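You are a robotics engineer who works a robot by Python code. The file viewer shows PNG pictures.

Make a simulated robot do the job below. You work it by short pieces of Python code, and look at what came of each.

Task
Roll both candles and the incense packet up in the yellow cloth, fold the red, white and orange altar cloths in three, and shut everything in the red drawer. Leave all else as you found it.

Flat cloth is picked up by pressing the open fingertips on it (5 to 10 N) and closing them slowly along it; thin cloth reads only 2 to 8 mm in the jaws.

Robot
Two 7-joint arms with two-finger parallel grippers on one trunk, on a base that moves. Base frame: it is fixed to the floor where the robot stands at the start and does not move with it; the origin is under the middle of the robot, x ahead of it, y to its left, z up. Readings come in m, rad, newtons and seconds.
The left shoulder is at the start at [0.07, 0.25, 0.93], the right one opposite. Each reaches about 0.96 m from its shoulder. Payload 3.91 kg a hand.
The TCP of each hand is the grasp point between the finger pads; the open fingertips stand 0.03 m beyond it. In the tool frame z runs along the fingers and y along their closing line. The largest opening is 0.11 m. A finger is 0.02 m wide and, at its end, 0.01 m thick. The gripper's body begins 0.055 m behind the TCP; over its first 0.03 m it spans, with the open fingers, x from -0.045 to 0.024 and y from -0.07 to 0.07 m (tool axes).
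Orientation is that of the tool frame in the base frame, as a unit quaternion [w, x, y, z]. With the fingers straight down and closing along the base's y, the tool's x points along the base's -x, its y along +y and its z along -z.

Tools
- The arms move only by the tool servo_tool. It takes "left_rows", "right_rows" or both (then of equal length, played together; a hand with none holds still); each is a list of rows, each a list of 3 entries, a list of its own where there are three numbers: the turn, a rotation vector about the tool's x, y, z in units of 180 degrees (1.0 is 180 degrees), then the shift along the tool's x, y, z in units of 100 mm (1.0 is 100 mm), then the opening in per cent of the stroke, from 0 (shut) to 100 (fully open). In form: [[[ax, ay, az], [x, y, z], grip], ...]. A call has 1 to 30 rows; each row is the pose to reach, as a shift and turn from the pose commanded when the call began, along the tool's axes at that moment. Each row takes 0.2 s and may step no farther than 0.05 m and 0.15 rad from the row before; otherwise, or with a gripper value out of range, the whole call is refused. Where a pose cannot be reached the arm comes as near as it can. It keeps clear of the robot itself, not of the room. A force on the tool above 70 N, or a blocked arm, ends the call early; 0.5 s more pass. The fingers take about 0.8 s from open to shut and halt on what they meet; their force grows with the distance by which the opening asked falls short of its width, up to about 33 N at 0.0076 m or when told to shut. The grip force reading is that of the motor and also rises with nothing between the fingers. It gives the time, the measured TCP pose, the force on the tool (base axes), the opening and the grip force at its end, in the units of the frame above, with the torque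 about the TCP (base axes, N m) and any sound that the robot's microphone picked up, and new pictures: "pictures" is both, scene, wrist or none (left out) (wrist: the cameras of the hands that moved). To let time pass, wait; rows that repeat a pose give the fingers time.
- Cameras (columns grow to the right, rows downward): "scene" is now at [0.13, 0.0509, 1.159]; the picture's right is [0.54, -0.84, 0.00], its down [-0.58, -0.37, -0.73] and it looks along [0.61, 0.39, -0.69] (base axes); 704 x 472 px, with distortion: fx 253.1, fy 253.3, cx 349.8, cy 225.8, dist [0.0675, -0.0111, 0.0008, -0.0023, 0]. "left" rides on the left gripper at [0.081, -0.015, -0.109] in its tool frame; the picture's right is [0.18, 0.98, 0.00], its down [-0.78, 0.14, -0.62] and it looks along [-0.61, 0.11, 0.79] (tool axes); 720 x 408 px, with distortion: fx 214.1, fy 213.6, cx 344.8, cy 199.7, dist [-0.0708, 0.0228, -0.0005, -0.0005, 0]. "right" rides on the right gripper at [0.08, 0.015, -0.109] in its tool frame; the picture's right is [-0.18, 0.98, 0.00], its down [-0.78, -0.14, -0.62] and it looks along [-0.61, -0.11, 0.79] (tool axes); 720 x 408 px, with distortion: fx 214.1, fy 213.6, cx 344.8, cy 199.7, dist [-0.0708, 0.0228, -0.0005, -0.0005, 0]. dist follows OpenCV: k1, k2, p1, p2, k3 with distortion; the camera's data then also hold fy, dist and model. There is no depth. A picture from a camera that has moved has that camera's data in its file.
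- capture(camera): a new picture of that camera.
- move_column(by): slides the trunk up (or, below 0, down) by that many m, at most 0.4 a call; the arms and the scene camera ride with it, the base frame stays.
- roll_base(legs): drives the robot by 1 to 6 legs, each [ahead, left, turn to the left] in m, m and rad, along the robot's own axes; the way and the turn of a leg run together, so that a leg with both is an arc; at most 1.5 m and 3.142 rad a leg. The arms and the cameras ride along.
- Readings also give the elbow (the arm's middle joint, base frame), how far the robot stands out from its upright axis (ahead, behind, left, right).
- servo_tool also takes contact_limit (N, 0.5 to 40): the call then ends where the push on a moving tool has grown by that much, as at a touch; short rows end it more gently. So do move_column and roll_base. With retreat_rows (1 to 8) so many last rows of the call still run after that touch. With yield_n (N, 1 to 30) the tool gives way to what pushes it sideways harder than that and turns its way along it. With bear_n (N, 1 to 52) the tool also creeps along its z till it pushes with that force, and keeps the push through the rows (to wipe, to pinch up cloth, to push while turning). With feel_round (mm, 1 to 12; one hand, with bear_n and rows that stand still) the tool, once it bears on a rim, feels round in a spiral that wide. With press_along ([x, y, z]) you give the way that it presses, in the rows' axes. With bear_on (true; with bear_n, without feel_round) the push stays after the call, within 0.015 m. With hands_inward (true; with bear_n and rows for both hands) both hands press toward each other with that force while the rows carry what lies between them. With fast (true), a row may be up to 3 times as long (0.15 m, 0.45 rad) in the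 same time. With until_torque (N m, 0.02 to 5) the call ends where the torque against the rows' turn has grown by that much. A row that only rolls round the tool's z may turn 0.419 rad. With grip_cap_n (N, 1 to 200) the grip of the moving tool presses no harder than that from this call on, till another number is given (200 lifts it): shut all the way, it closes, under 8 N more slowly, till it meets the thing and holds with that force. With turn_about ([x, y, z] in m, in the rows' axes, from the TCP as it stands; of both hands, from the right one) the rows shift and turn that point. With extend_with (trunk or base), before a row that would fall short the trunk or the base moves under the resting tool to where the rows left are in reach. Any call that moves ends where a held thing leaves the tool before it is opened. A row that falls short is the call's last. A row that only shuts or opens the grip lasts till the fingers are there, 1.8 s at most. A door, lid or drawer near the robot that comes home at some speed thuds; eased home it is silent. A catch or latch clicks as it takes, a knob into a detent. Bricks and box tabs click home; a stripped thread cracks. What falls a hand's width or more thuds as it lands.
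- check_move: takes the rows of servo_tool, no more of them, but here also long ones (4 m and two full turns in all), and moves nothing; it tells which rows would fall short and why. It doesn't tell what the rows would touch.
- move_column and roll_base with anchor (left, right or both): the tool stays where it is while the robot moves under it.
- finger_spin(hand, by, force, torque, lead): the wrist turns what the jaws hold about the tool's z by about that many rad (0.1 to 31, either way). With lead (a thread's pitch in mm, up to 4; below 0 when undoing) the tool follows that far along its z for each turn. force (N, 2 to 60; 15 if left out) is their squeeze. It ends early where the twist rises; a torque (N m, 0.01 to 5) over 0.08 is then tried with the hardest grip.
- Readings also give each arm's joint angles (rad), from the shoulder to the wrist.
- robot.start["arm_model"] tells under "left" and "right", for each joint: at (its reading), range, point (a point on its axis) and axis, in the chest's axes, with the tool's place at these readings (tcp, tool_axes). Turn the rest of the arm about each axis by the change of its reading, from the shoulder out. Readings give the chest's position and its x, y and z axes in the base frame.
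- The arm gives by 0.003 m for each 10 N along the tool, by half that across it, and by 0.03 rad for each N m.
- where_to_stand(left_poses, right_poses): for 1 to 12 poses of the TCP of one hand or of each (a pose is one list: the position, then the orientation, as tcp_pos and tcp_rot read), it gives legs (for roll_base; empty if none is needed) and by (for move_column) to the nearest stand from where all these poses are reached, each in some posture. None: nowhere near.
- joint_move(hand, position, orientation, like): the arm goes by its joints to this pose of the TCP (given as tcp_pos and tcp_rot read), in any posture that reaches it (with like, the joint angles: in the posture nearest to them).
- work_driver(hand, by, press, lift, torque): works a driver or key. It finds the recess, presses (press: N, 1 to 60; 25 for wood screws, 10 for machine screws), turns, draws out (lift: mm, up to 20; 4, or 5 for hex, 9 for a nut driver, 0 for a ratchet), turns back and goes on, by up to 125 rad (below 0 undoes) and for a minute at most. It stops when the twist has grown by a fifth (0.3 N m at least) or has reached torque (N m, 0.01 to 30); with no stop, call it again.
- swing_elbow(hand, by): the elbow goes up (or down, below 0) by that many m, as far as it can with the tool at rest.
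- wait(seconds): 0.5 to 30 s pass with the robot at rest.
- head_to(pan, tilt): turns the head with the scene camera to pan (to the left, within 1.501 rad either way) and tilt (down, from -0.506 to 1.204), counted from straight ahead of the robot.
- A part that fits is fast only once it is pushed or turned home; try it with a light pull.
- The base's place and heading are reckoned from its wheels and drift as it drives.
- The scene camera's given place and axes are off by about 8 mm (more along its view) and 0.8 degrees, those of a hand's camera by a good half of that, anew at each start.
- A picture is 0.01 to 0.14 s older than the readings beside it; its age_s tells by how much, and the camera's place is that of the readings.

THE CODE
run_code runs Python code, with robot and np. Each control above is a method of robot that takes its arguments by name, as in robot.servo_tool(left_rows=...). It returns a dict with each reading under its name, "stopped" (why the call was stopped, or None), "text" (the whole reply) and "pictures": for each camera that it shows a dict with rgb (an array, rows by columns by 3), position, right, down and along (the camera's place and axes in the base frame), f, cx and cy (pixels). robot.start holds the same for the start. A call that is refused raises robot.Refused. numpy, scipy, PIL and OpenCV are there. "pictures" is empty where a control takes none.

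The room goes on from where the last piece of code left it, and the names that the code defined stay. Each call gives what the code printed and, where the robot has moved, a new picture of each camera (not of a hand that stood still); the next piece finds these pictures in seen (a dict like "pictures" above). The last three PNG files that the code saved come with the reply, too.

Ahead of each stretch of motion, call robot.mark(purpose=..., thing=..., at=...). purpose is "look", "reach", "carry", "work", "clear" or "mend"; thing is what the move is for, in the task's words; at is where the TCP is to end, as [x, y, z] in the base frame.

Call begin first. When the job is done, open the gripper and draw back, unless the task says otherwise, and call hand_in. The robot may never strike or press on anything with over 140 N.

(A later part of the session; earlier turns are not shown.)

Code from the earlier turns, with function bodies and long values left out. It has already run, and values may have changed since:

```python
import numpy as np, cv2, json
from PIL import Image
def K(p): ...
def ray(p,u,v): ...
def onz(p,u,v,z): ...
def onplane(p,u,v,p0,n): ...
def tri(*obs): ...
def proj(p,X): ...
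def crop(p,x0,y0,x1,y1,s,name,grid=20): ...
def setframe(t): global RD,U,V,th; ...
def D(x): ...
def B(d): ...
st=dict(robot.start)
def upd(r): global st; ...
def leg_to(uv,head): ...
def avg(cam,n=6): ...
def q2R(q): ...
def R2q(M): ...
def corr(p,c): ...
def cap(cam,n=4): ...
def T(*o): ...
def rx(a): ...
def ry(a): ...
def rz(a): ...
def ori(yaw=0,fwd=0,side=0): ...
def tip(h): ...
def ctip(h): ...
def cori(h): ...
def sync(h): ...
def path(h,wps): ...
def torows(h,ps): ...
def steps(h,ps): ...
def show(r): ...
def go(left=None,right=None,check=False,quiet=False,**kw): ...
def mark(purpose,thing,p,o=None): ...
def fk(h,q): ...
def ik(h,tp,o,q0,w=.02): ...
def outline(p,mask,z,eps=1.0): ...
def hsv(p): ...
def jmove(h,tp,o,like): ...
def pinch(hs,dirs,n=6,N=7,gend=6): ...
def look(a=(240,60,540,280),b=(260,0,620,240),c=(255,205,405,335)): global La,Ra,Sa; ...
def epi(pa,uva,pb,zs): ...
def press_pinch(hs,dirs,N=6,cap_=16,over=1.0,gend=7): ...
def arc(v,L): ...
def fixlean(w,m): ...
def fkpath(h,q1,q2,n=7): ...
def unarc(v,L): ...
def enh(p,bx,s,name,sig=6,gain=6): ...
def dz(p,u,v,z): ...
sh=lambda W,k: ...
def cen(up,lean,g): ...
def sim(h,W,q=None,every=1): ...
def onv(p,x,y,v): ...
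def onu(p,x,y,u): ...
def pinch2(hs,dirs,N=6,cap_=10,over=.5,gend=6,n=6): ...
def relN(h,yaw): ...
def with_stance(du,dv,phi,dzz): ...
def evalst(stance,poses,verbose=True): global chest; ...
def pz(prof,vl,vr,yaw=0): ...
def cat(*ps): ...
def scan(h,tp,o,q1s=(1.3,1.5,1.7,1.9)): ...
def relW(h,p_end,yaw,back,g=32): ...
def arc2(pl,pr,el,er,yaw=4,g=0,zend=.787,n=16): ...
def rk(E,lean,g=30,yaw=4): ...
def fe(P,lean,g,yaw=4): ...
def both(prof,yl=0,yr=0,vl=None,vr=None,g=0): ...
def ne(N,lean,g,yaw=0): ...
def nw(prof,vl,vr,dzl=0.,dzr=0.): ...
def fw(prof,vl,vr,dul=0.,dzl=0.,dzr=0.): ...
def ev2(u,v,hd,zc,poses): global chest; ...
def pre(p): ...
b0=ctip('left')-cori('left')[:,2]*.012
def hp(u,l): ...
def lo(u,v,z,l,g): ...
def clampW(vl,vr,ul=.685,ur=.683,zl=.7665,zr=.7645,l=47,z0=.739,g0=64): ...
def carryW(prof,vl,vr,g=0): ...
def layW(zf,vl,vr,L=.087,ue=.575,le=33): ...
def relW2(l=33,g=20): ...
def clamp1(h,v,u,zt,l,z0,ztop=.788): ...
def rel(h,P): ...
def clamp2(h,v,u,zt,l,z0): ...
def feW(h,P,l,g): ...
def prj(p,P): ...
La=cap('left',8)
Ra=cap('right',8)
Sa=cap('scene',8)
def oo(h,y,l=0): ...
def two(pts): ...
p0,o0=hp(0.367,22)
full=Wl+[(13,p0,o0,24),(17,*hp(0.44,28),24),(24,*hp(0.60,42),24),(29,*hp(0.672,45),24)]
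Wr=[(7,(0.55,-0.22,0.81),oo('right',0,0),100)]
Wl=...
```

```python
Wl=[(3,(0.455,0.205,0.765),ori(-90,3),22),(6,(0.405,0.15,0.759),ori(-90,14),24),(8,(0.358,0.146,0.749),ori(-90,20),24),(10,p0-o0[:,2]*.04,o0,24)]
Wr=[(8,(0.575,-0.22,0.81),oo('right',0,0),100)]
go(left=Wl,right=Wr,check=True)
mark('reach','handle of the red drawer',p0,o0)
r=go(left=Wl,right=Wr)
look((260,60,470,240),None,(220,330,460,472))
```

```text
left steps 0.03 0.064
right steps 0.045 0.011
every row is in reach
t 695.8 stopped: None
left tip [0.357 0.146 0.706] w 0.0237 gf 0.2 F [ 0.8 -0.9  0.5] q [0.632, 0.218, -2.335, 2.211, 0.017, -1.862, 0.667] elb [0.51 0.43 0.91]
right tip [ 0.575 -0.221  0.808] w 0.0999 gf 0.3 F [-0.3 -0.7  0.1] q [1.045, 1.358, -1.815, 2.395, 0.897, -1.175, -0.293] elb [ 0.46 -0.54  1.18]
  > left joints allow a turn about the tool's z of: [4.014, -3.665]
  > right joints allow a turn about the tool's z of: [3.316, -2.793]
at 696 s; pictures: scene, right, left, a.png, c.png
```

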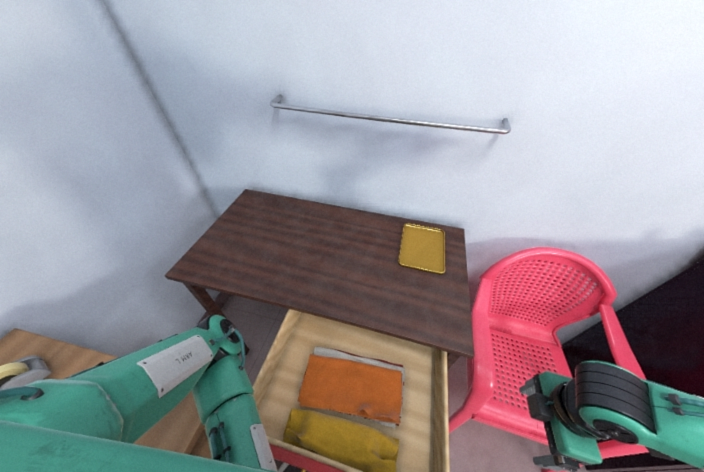

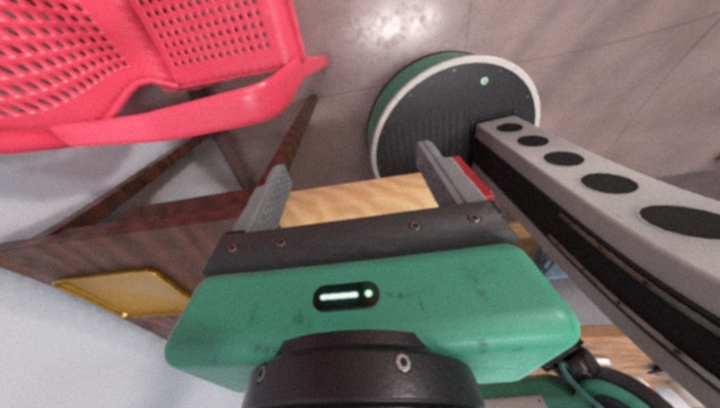

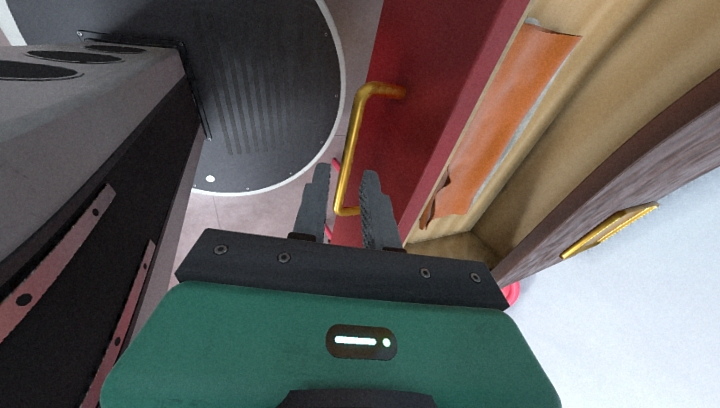

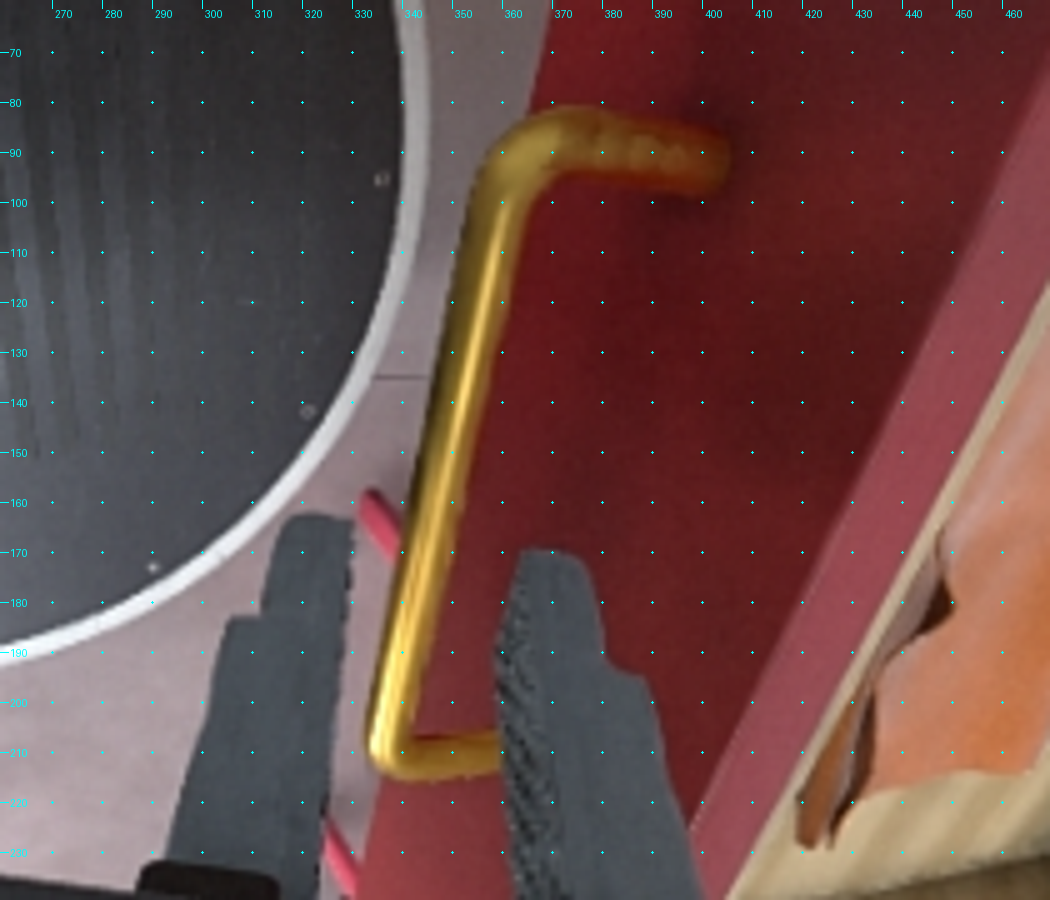

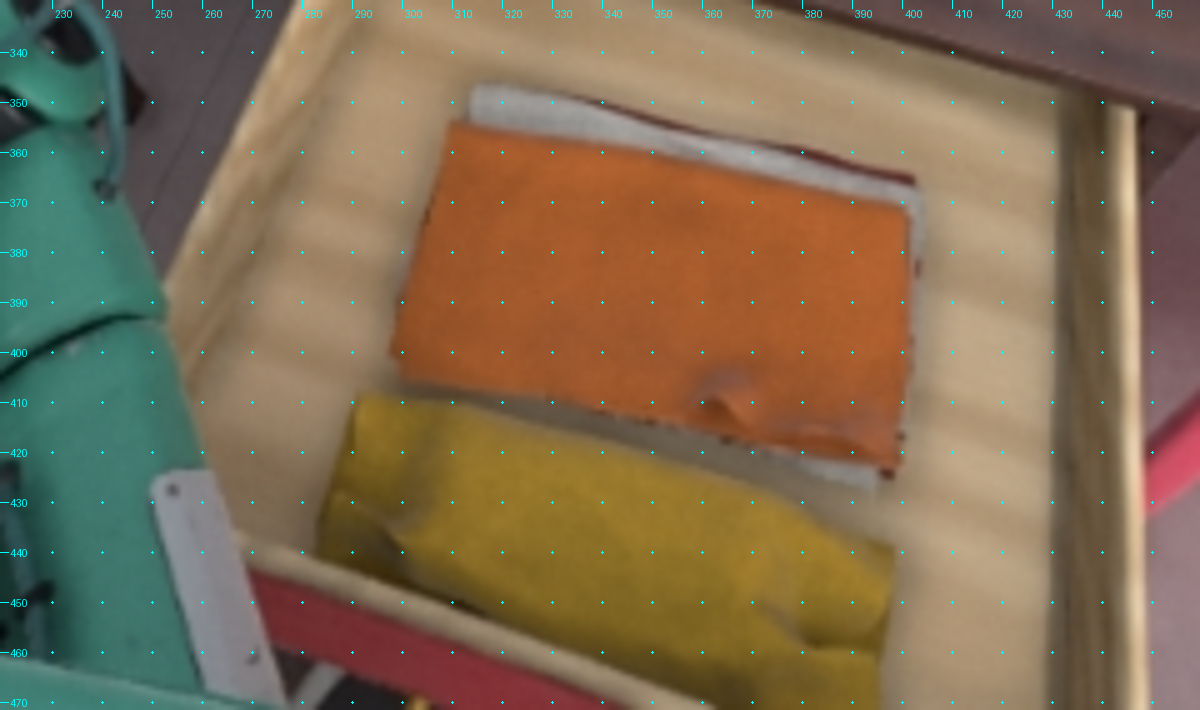

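```python
r=go(left=[(3,p0+[0,0,.002],o0,24),(4,None,None,0)],grip_cap_n=15,quiet=True)
print(tip('left'),st['left_grip_width'],D(st['left_force']))
if 0.005<st['left_grip_width']<0.014:
    pe,oe=hp(0.657,45)
    mark('work','shut the red drawer',hp(0.669,45)[0],oe)
    up2=np.array([0,0,.002])
    W=[(3,hp(0.392,24)[0]+up2,hp(0.392,24)[1],0),(9,hp(0.515,34)[0]+up2,hp(0.515,34)[1],0),(15,hp(0.625,43)[0]+up2,hp(0.625,43)[1],0),(19,pe+up2,oe,0)]
    r=go(left=W)
look((260,60,470,240),None,(220,250,500,420))
```

```text
[0.373 0.146 0.67 ] 0.01 [4.205 0.065 2.5  ]
t 702.7 stopped: None
left tip [0.665 0.145 0.674] w 0.01 gf 16.9 F [-2.1 -4.1  1. ] q [0.84, 0.346, -2.051, 1.838, -0.134, -1.449, 0.401] elb [0.56 0.48 0.98]
right tip [ 0.575 -0.221  0.808] w 0.0999 gf 0.1 F [-0.4 -1.2  0.3] q [1.045, 1.358, -1.815, 2.395, 0.897, -1.175, -0.291] elb [ 0.46 -0.54  1.18]
  > left joints allow a turn about the tool's z of: [3.84, -4.014]
at 703 s; pictures: scene, left, a.png, c.png
```

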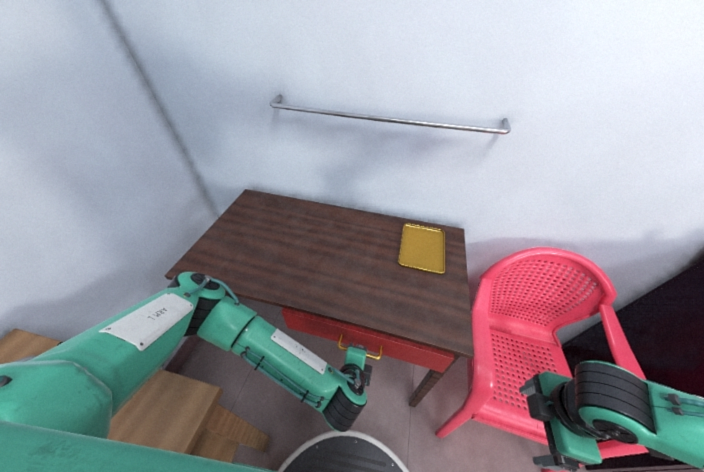

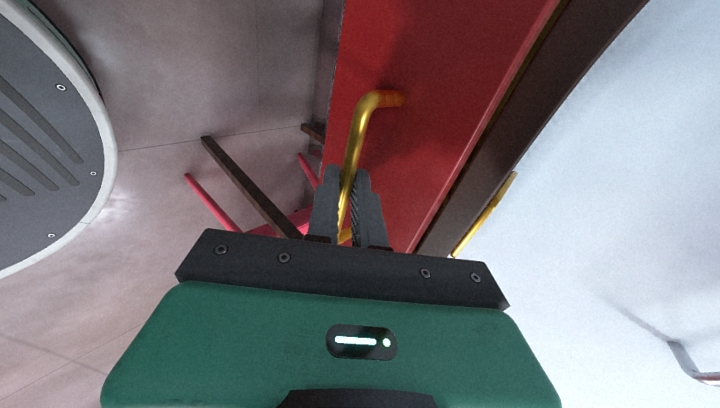

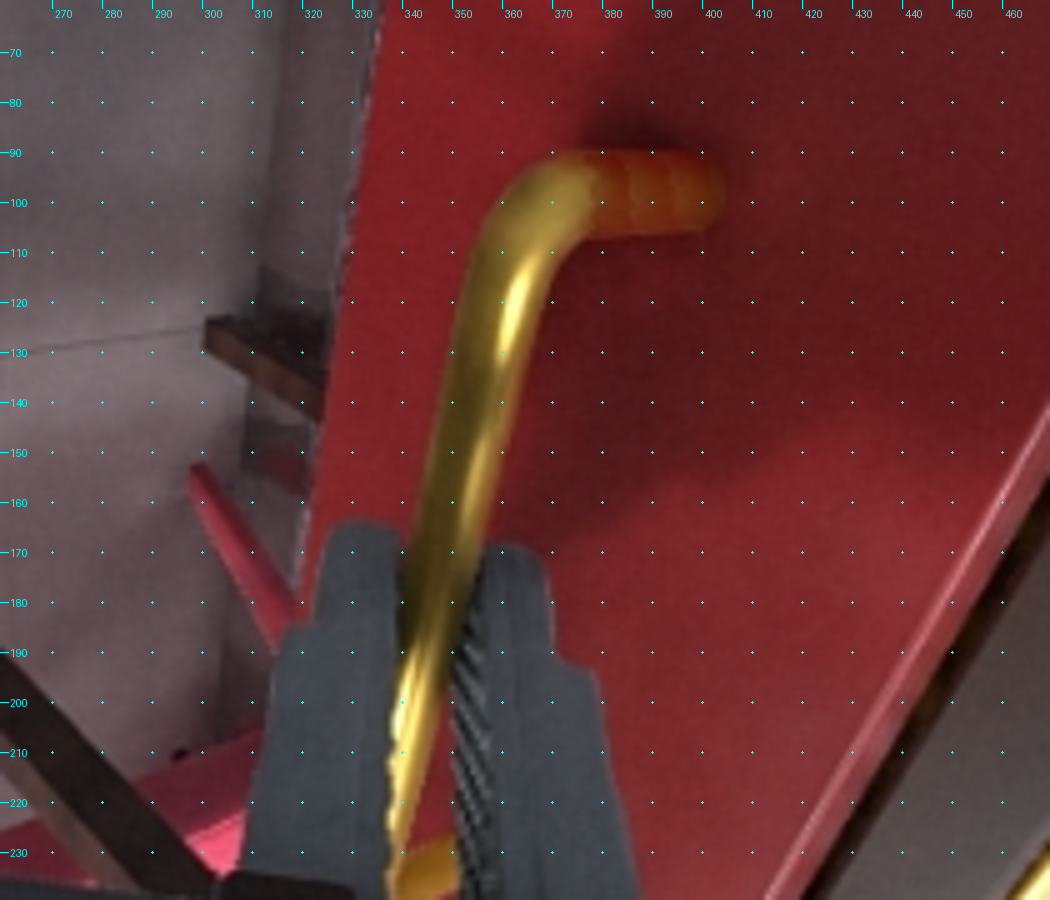

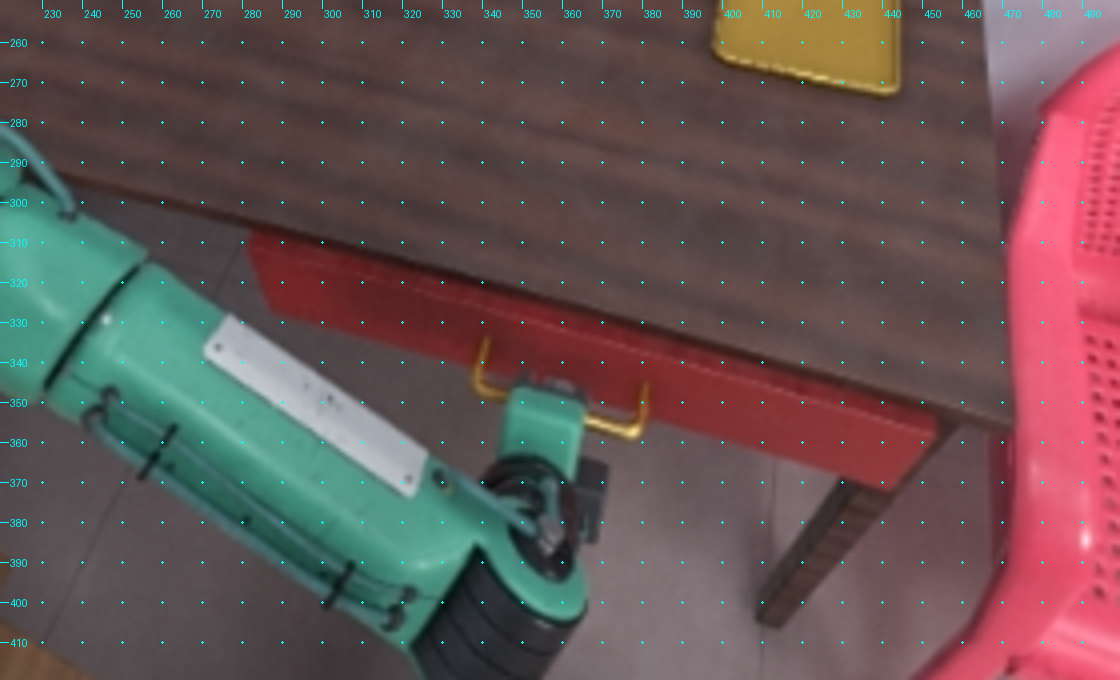

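```python
p=ctip('left')
r=go(left=[(8,p+[0.022,-.001,0],None,0)],contact_limit=7)
look((260,60,470,240),None,(220,250,500,420))
```

```text
t 704.5 stopped: stopped in row 7 (left hand): the force on the tool changed by as much as was asked; the commanded pose now lies on the row's line, as far along as the tool got
left tip [0.678 0.145 0.674] w 0.01 gf 16.6 F [-1.9 -2.4  1.7] q [0.848, 0.349, -2.032, 1.819, -0.117, -1.419, 0.387] elb [0.57 0.48 0.98]
right tip [ 0.575 -0.221  0.808] w 0.0999 gf 0.1 F [-0.7 -1.2  0.6] q [1.045, 1.358, -1.815, 2.395, 0.897, -1.175, -0.293] elb [ 0.46 -0.54  1.18]
  > left joints allow a turn about the tool's z of: [3.84, -4.014]
  > heard: thud
  > stopped in row 7 (left hand): the force on the tool changed by as much as was asked; the commanded pose now lies on the row's line, as far along as the tool got
at 705 s; pictures: scene, left, a.png, c.png
```

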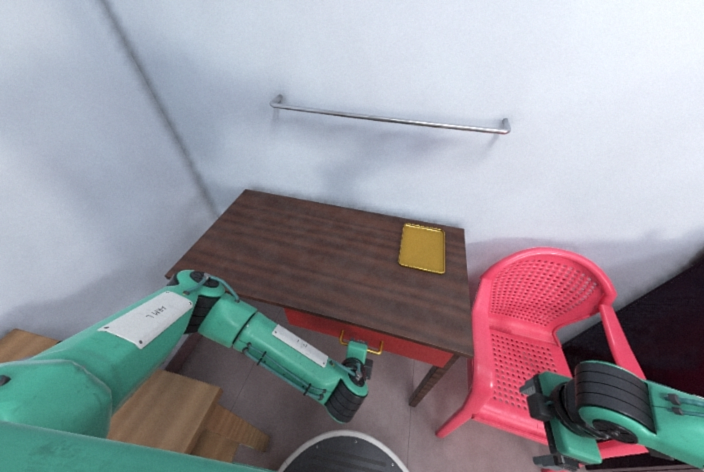

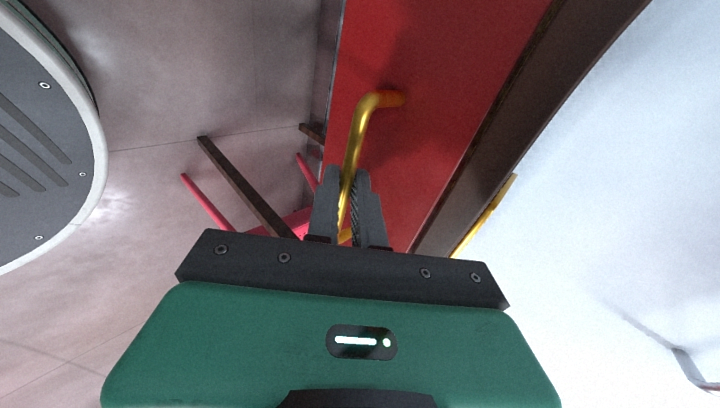

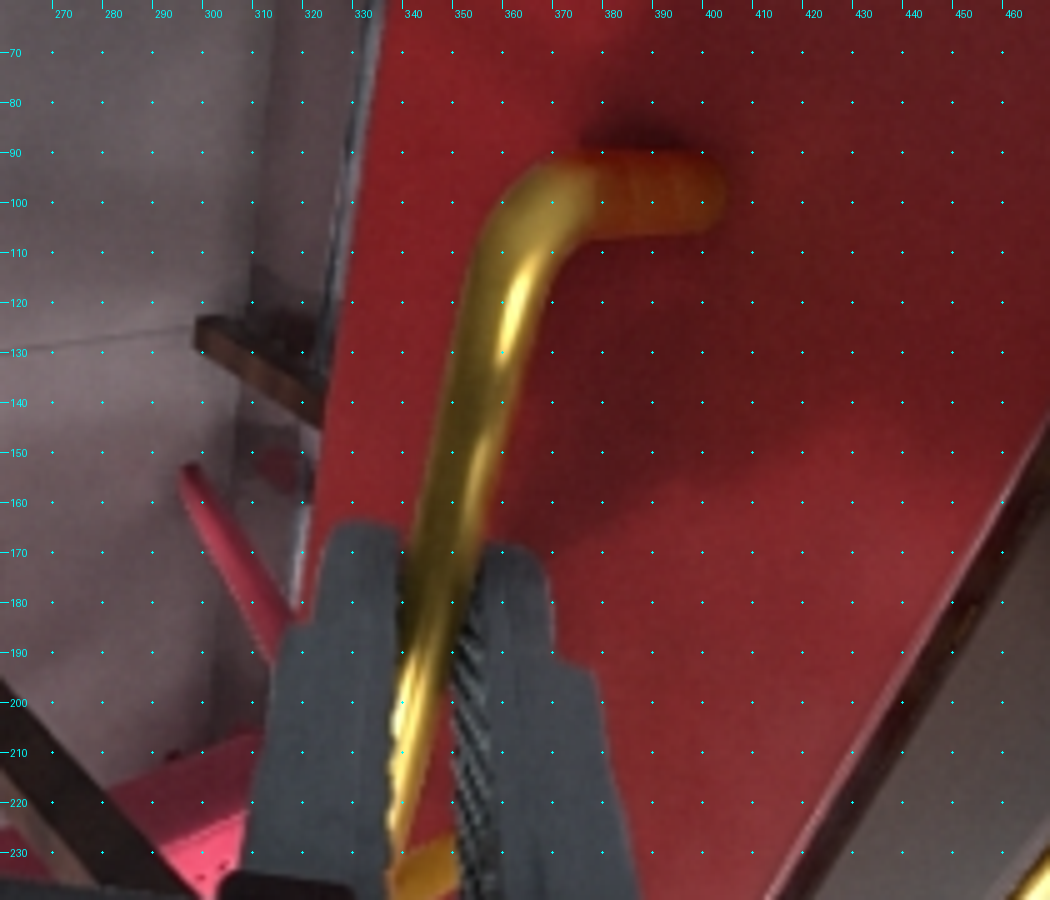

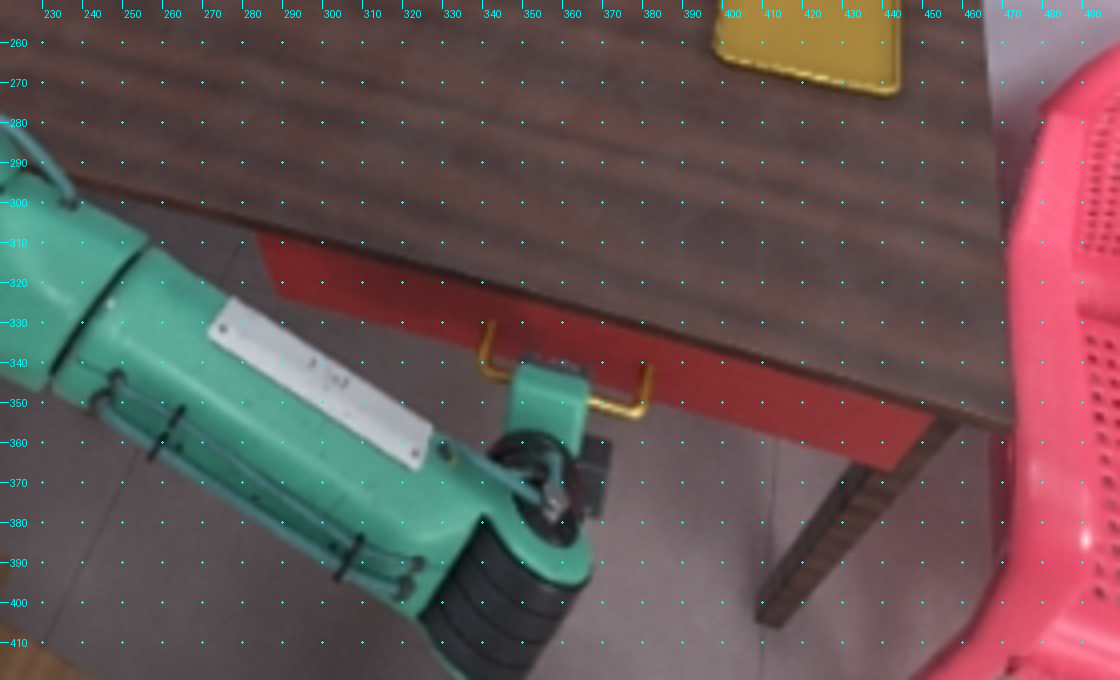

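```python
p=ctip('left');o=cori('left')
pe=np.array([0.57,0.23,0.77])
mark('clear','red drawer',pe,ori(-90,30))
W=[(1,None,None,24),(2,None,None,24),(5,p-o[:,2]*.055,None,30),(10,pe,ori(-90,30),100)]
go(left=W,check=True)
r=go(left=W)
look(None,None,(200,180,520,420))
S0=robot.start['pictures']['scene'];Image.fromarray(S0['rgb']).resize((1056,708),Image.BICUBIC).save('a.png')
print('tray',[dz(Sa,*p,.772) for p in[(398,263),(444,273),(404,223),(444,231)]])
```

```text
left steps 0.033 0.051
every row is in reach
t 707.2 stopped: None
left tip [0.57  0.231 0.768] w 0.1003 gf 0.0 F [ 0.7 -1.3  0.6] q [0.93, 0.641, -2.042, 2.332, 0.079, -1.559, 0.295] elb [0.54 0.58 1.03]
right tip [ 0.575 -0.221  0.808] w 0.0999 gf 0.0 F [-0.6 -1.   0.6] q [1.044, 1.358, -1.815, 2.395, 0.895, -1.173, -0.293] elb [ 0.46 -0.54  1.19]
  > left joints allow a turn about the tool's z of: [3.84, -4.363]
tray [array([0.923, 0.076, 0.772]), array([ 0.923, -0.07 ,  0.772]), array([1.117, 0.077, 0.772]), array([ 1.113, -0.071,  0.772])]
at 707 s; pictures: scene, left, c.png, a.png
```

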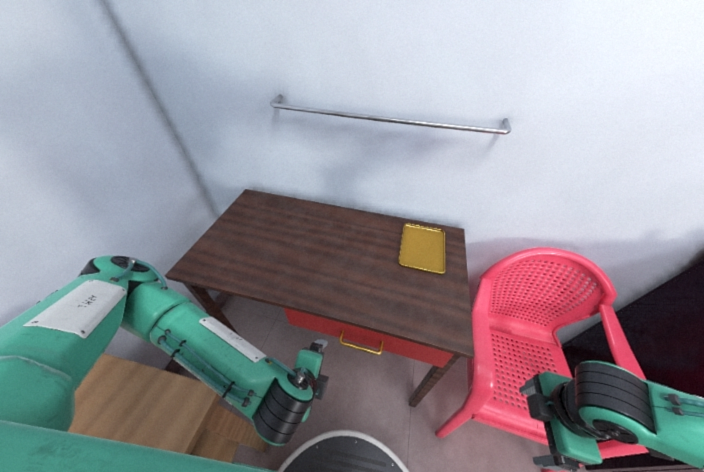

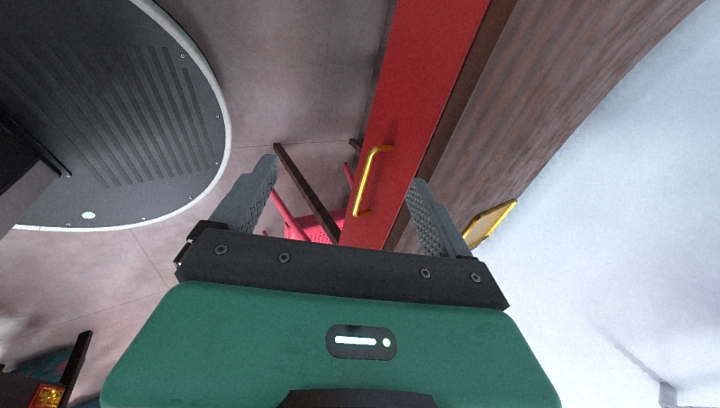

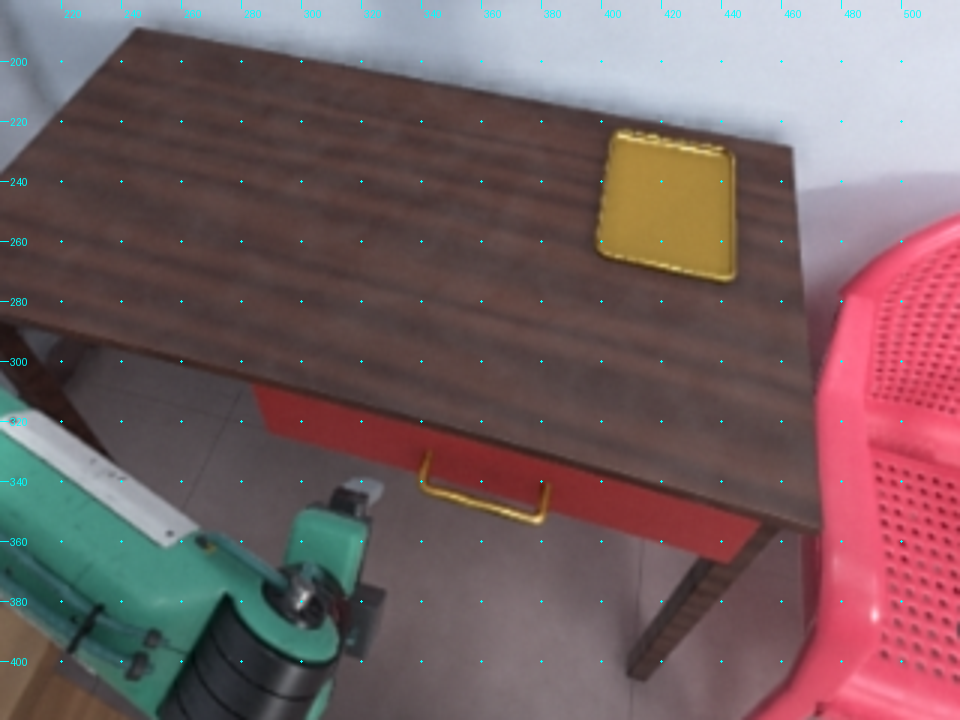

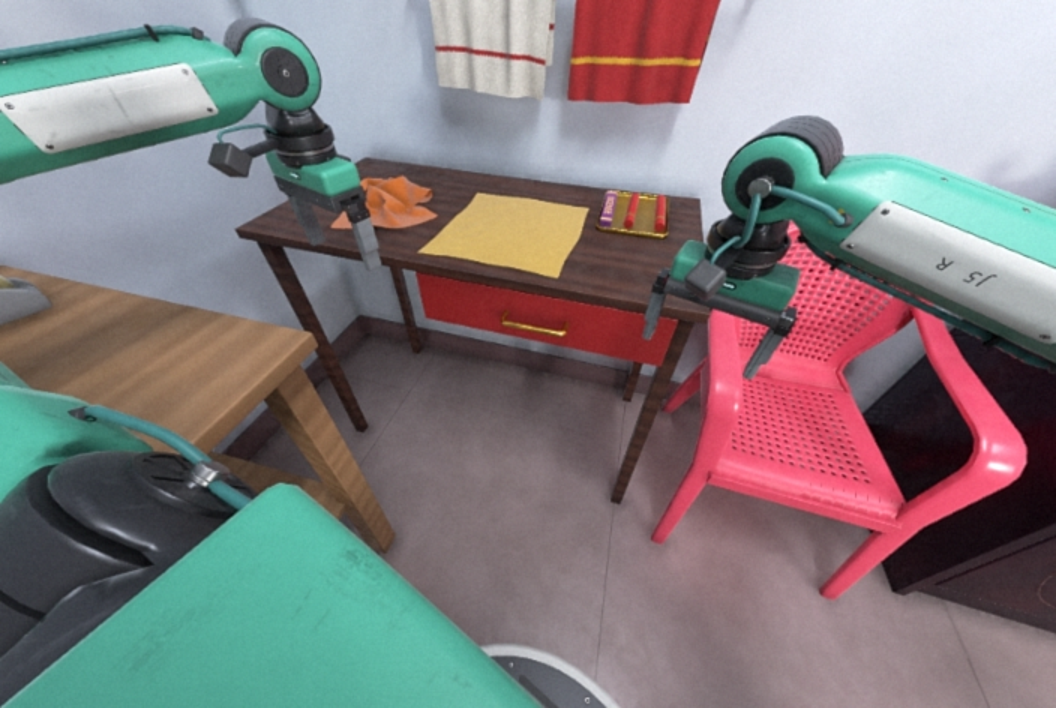

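Request:
hand_in()

```text
Handed in.
```

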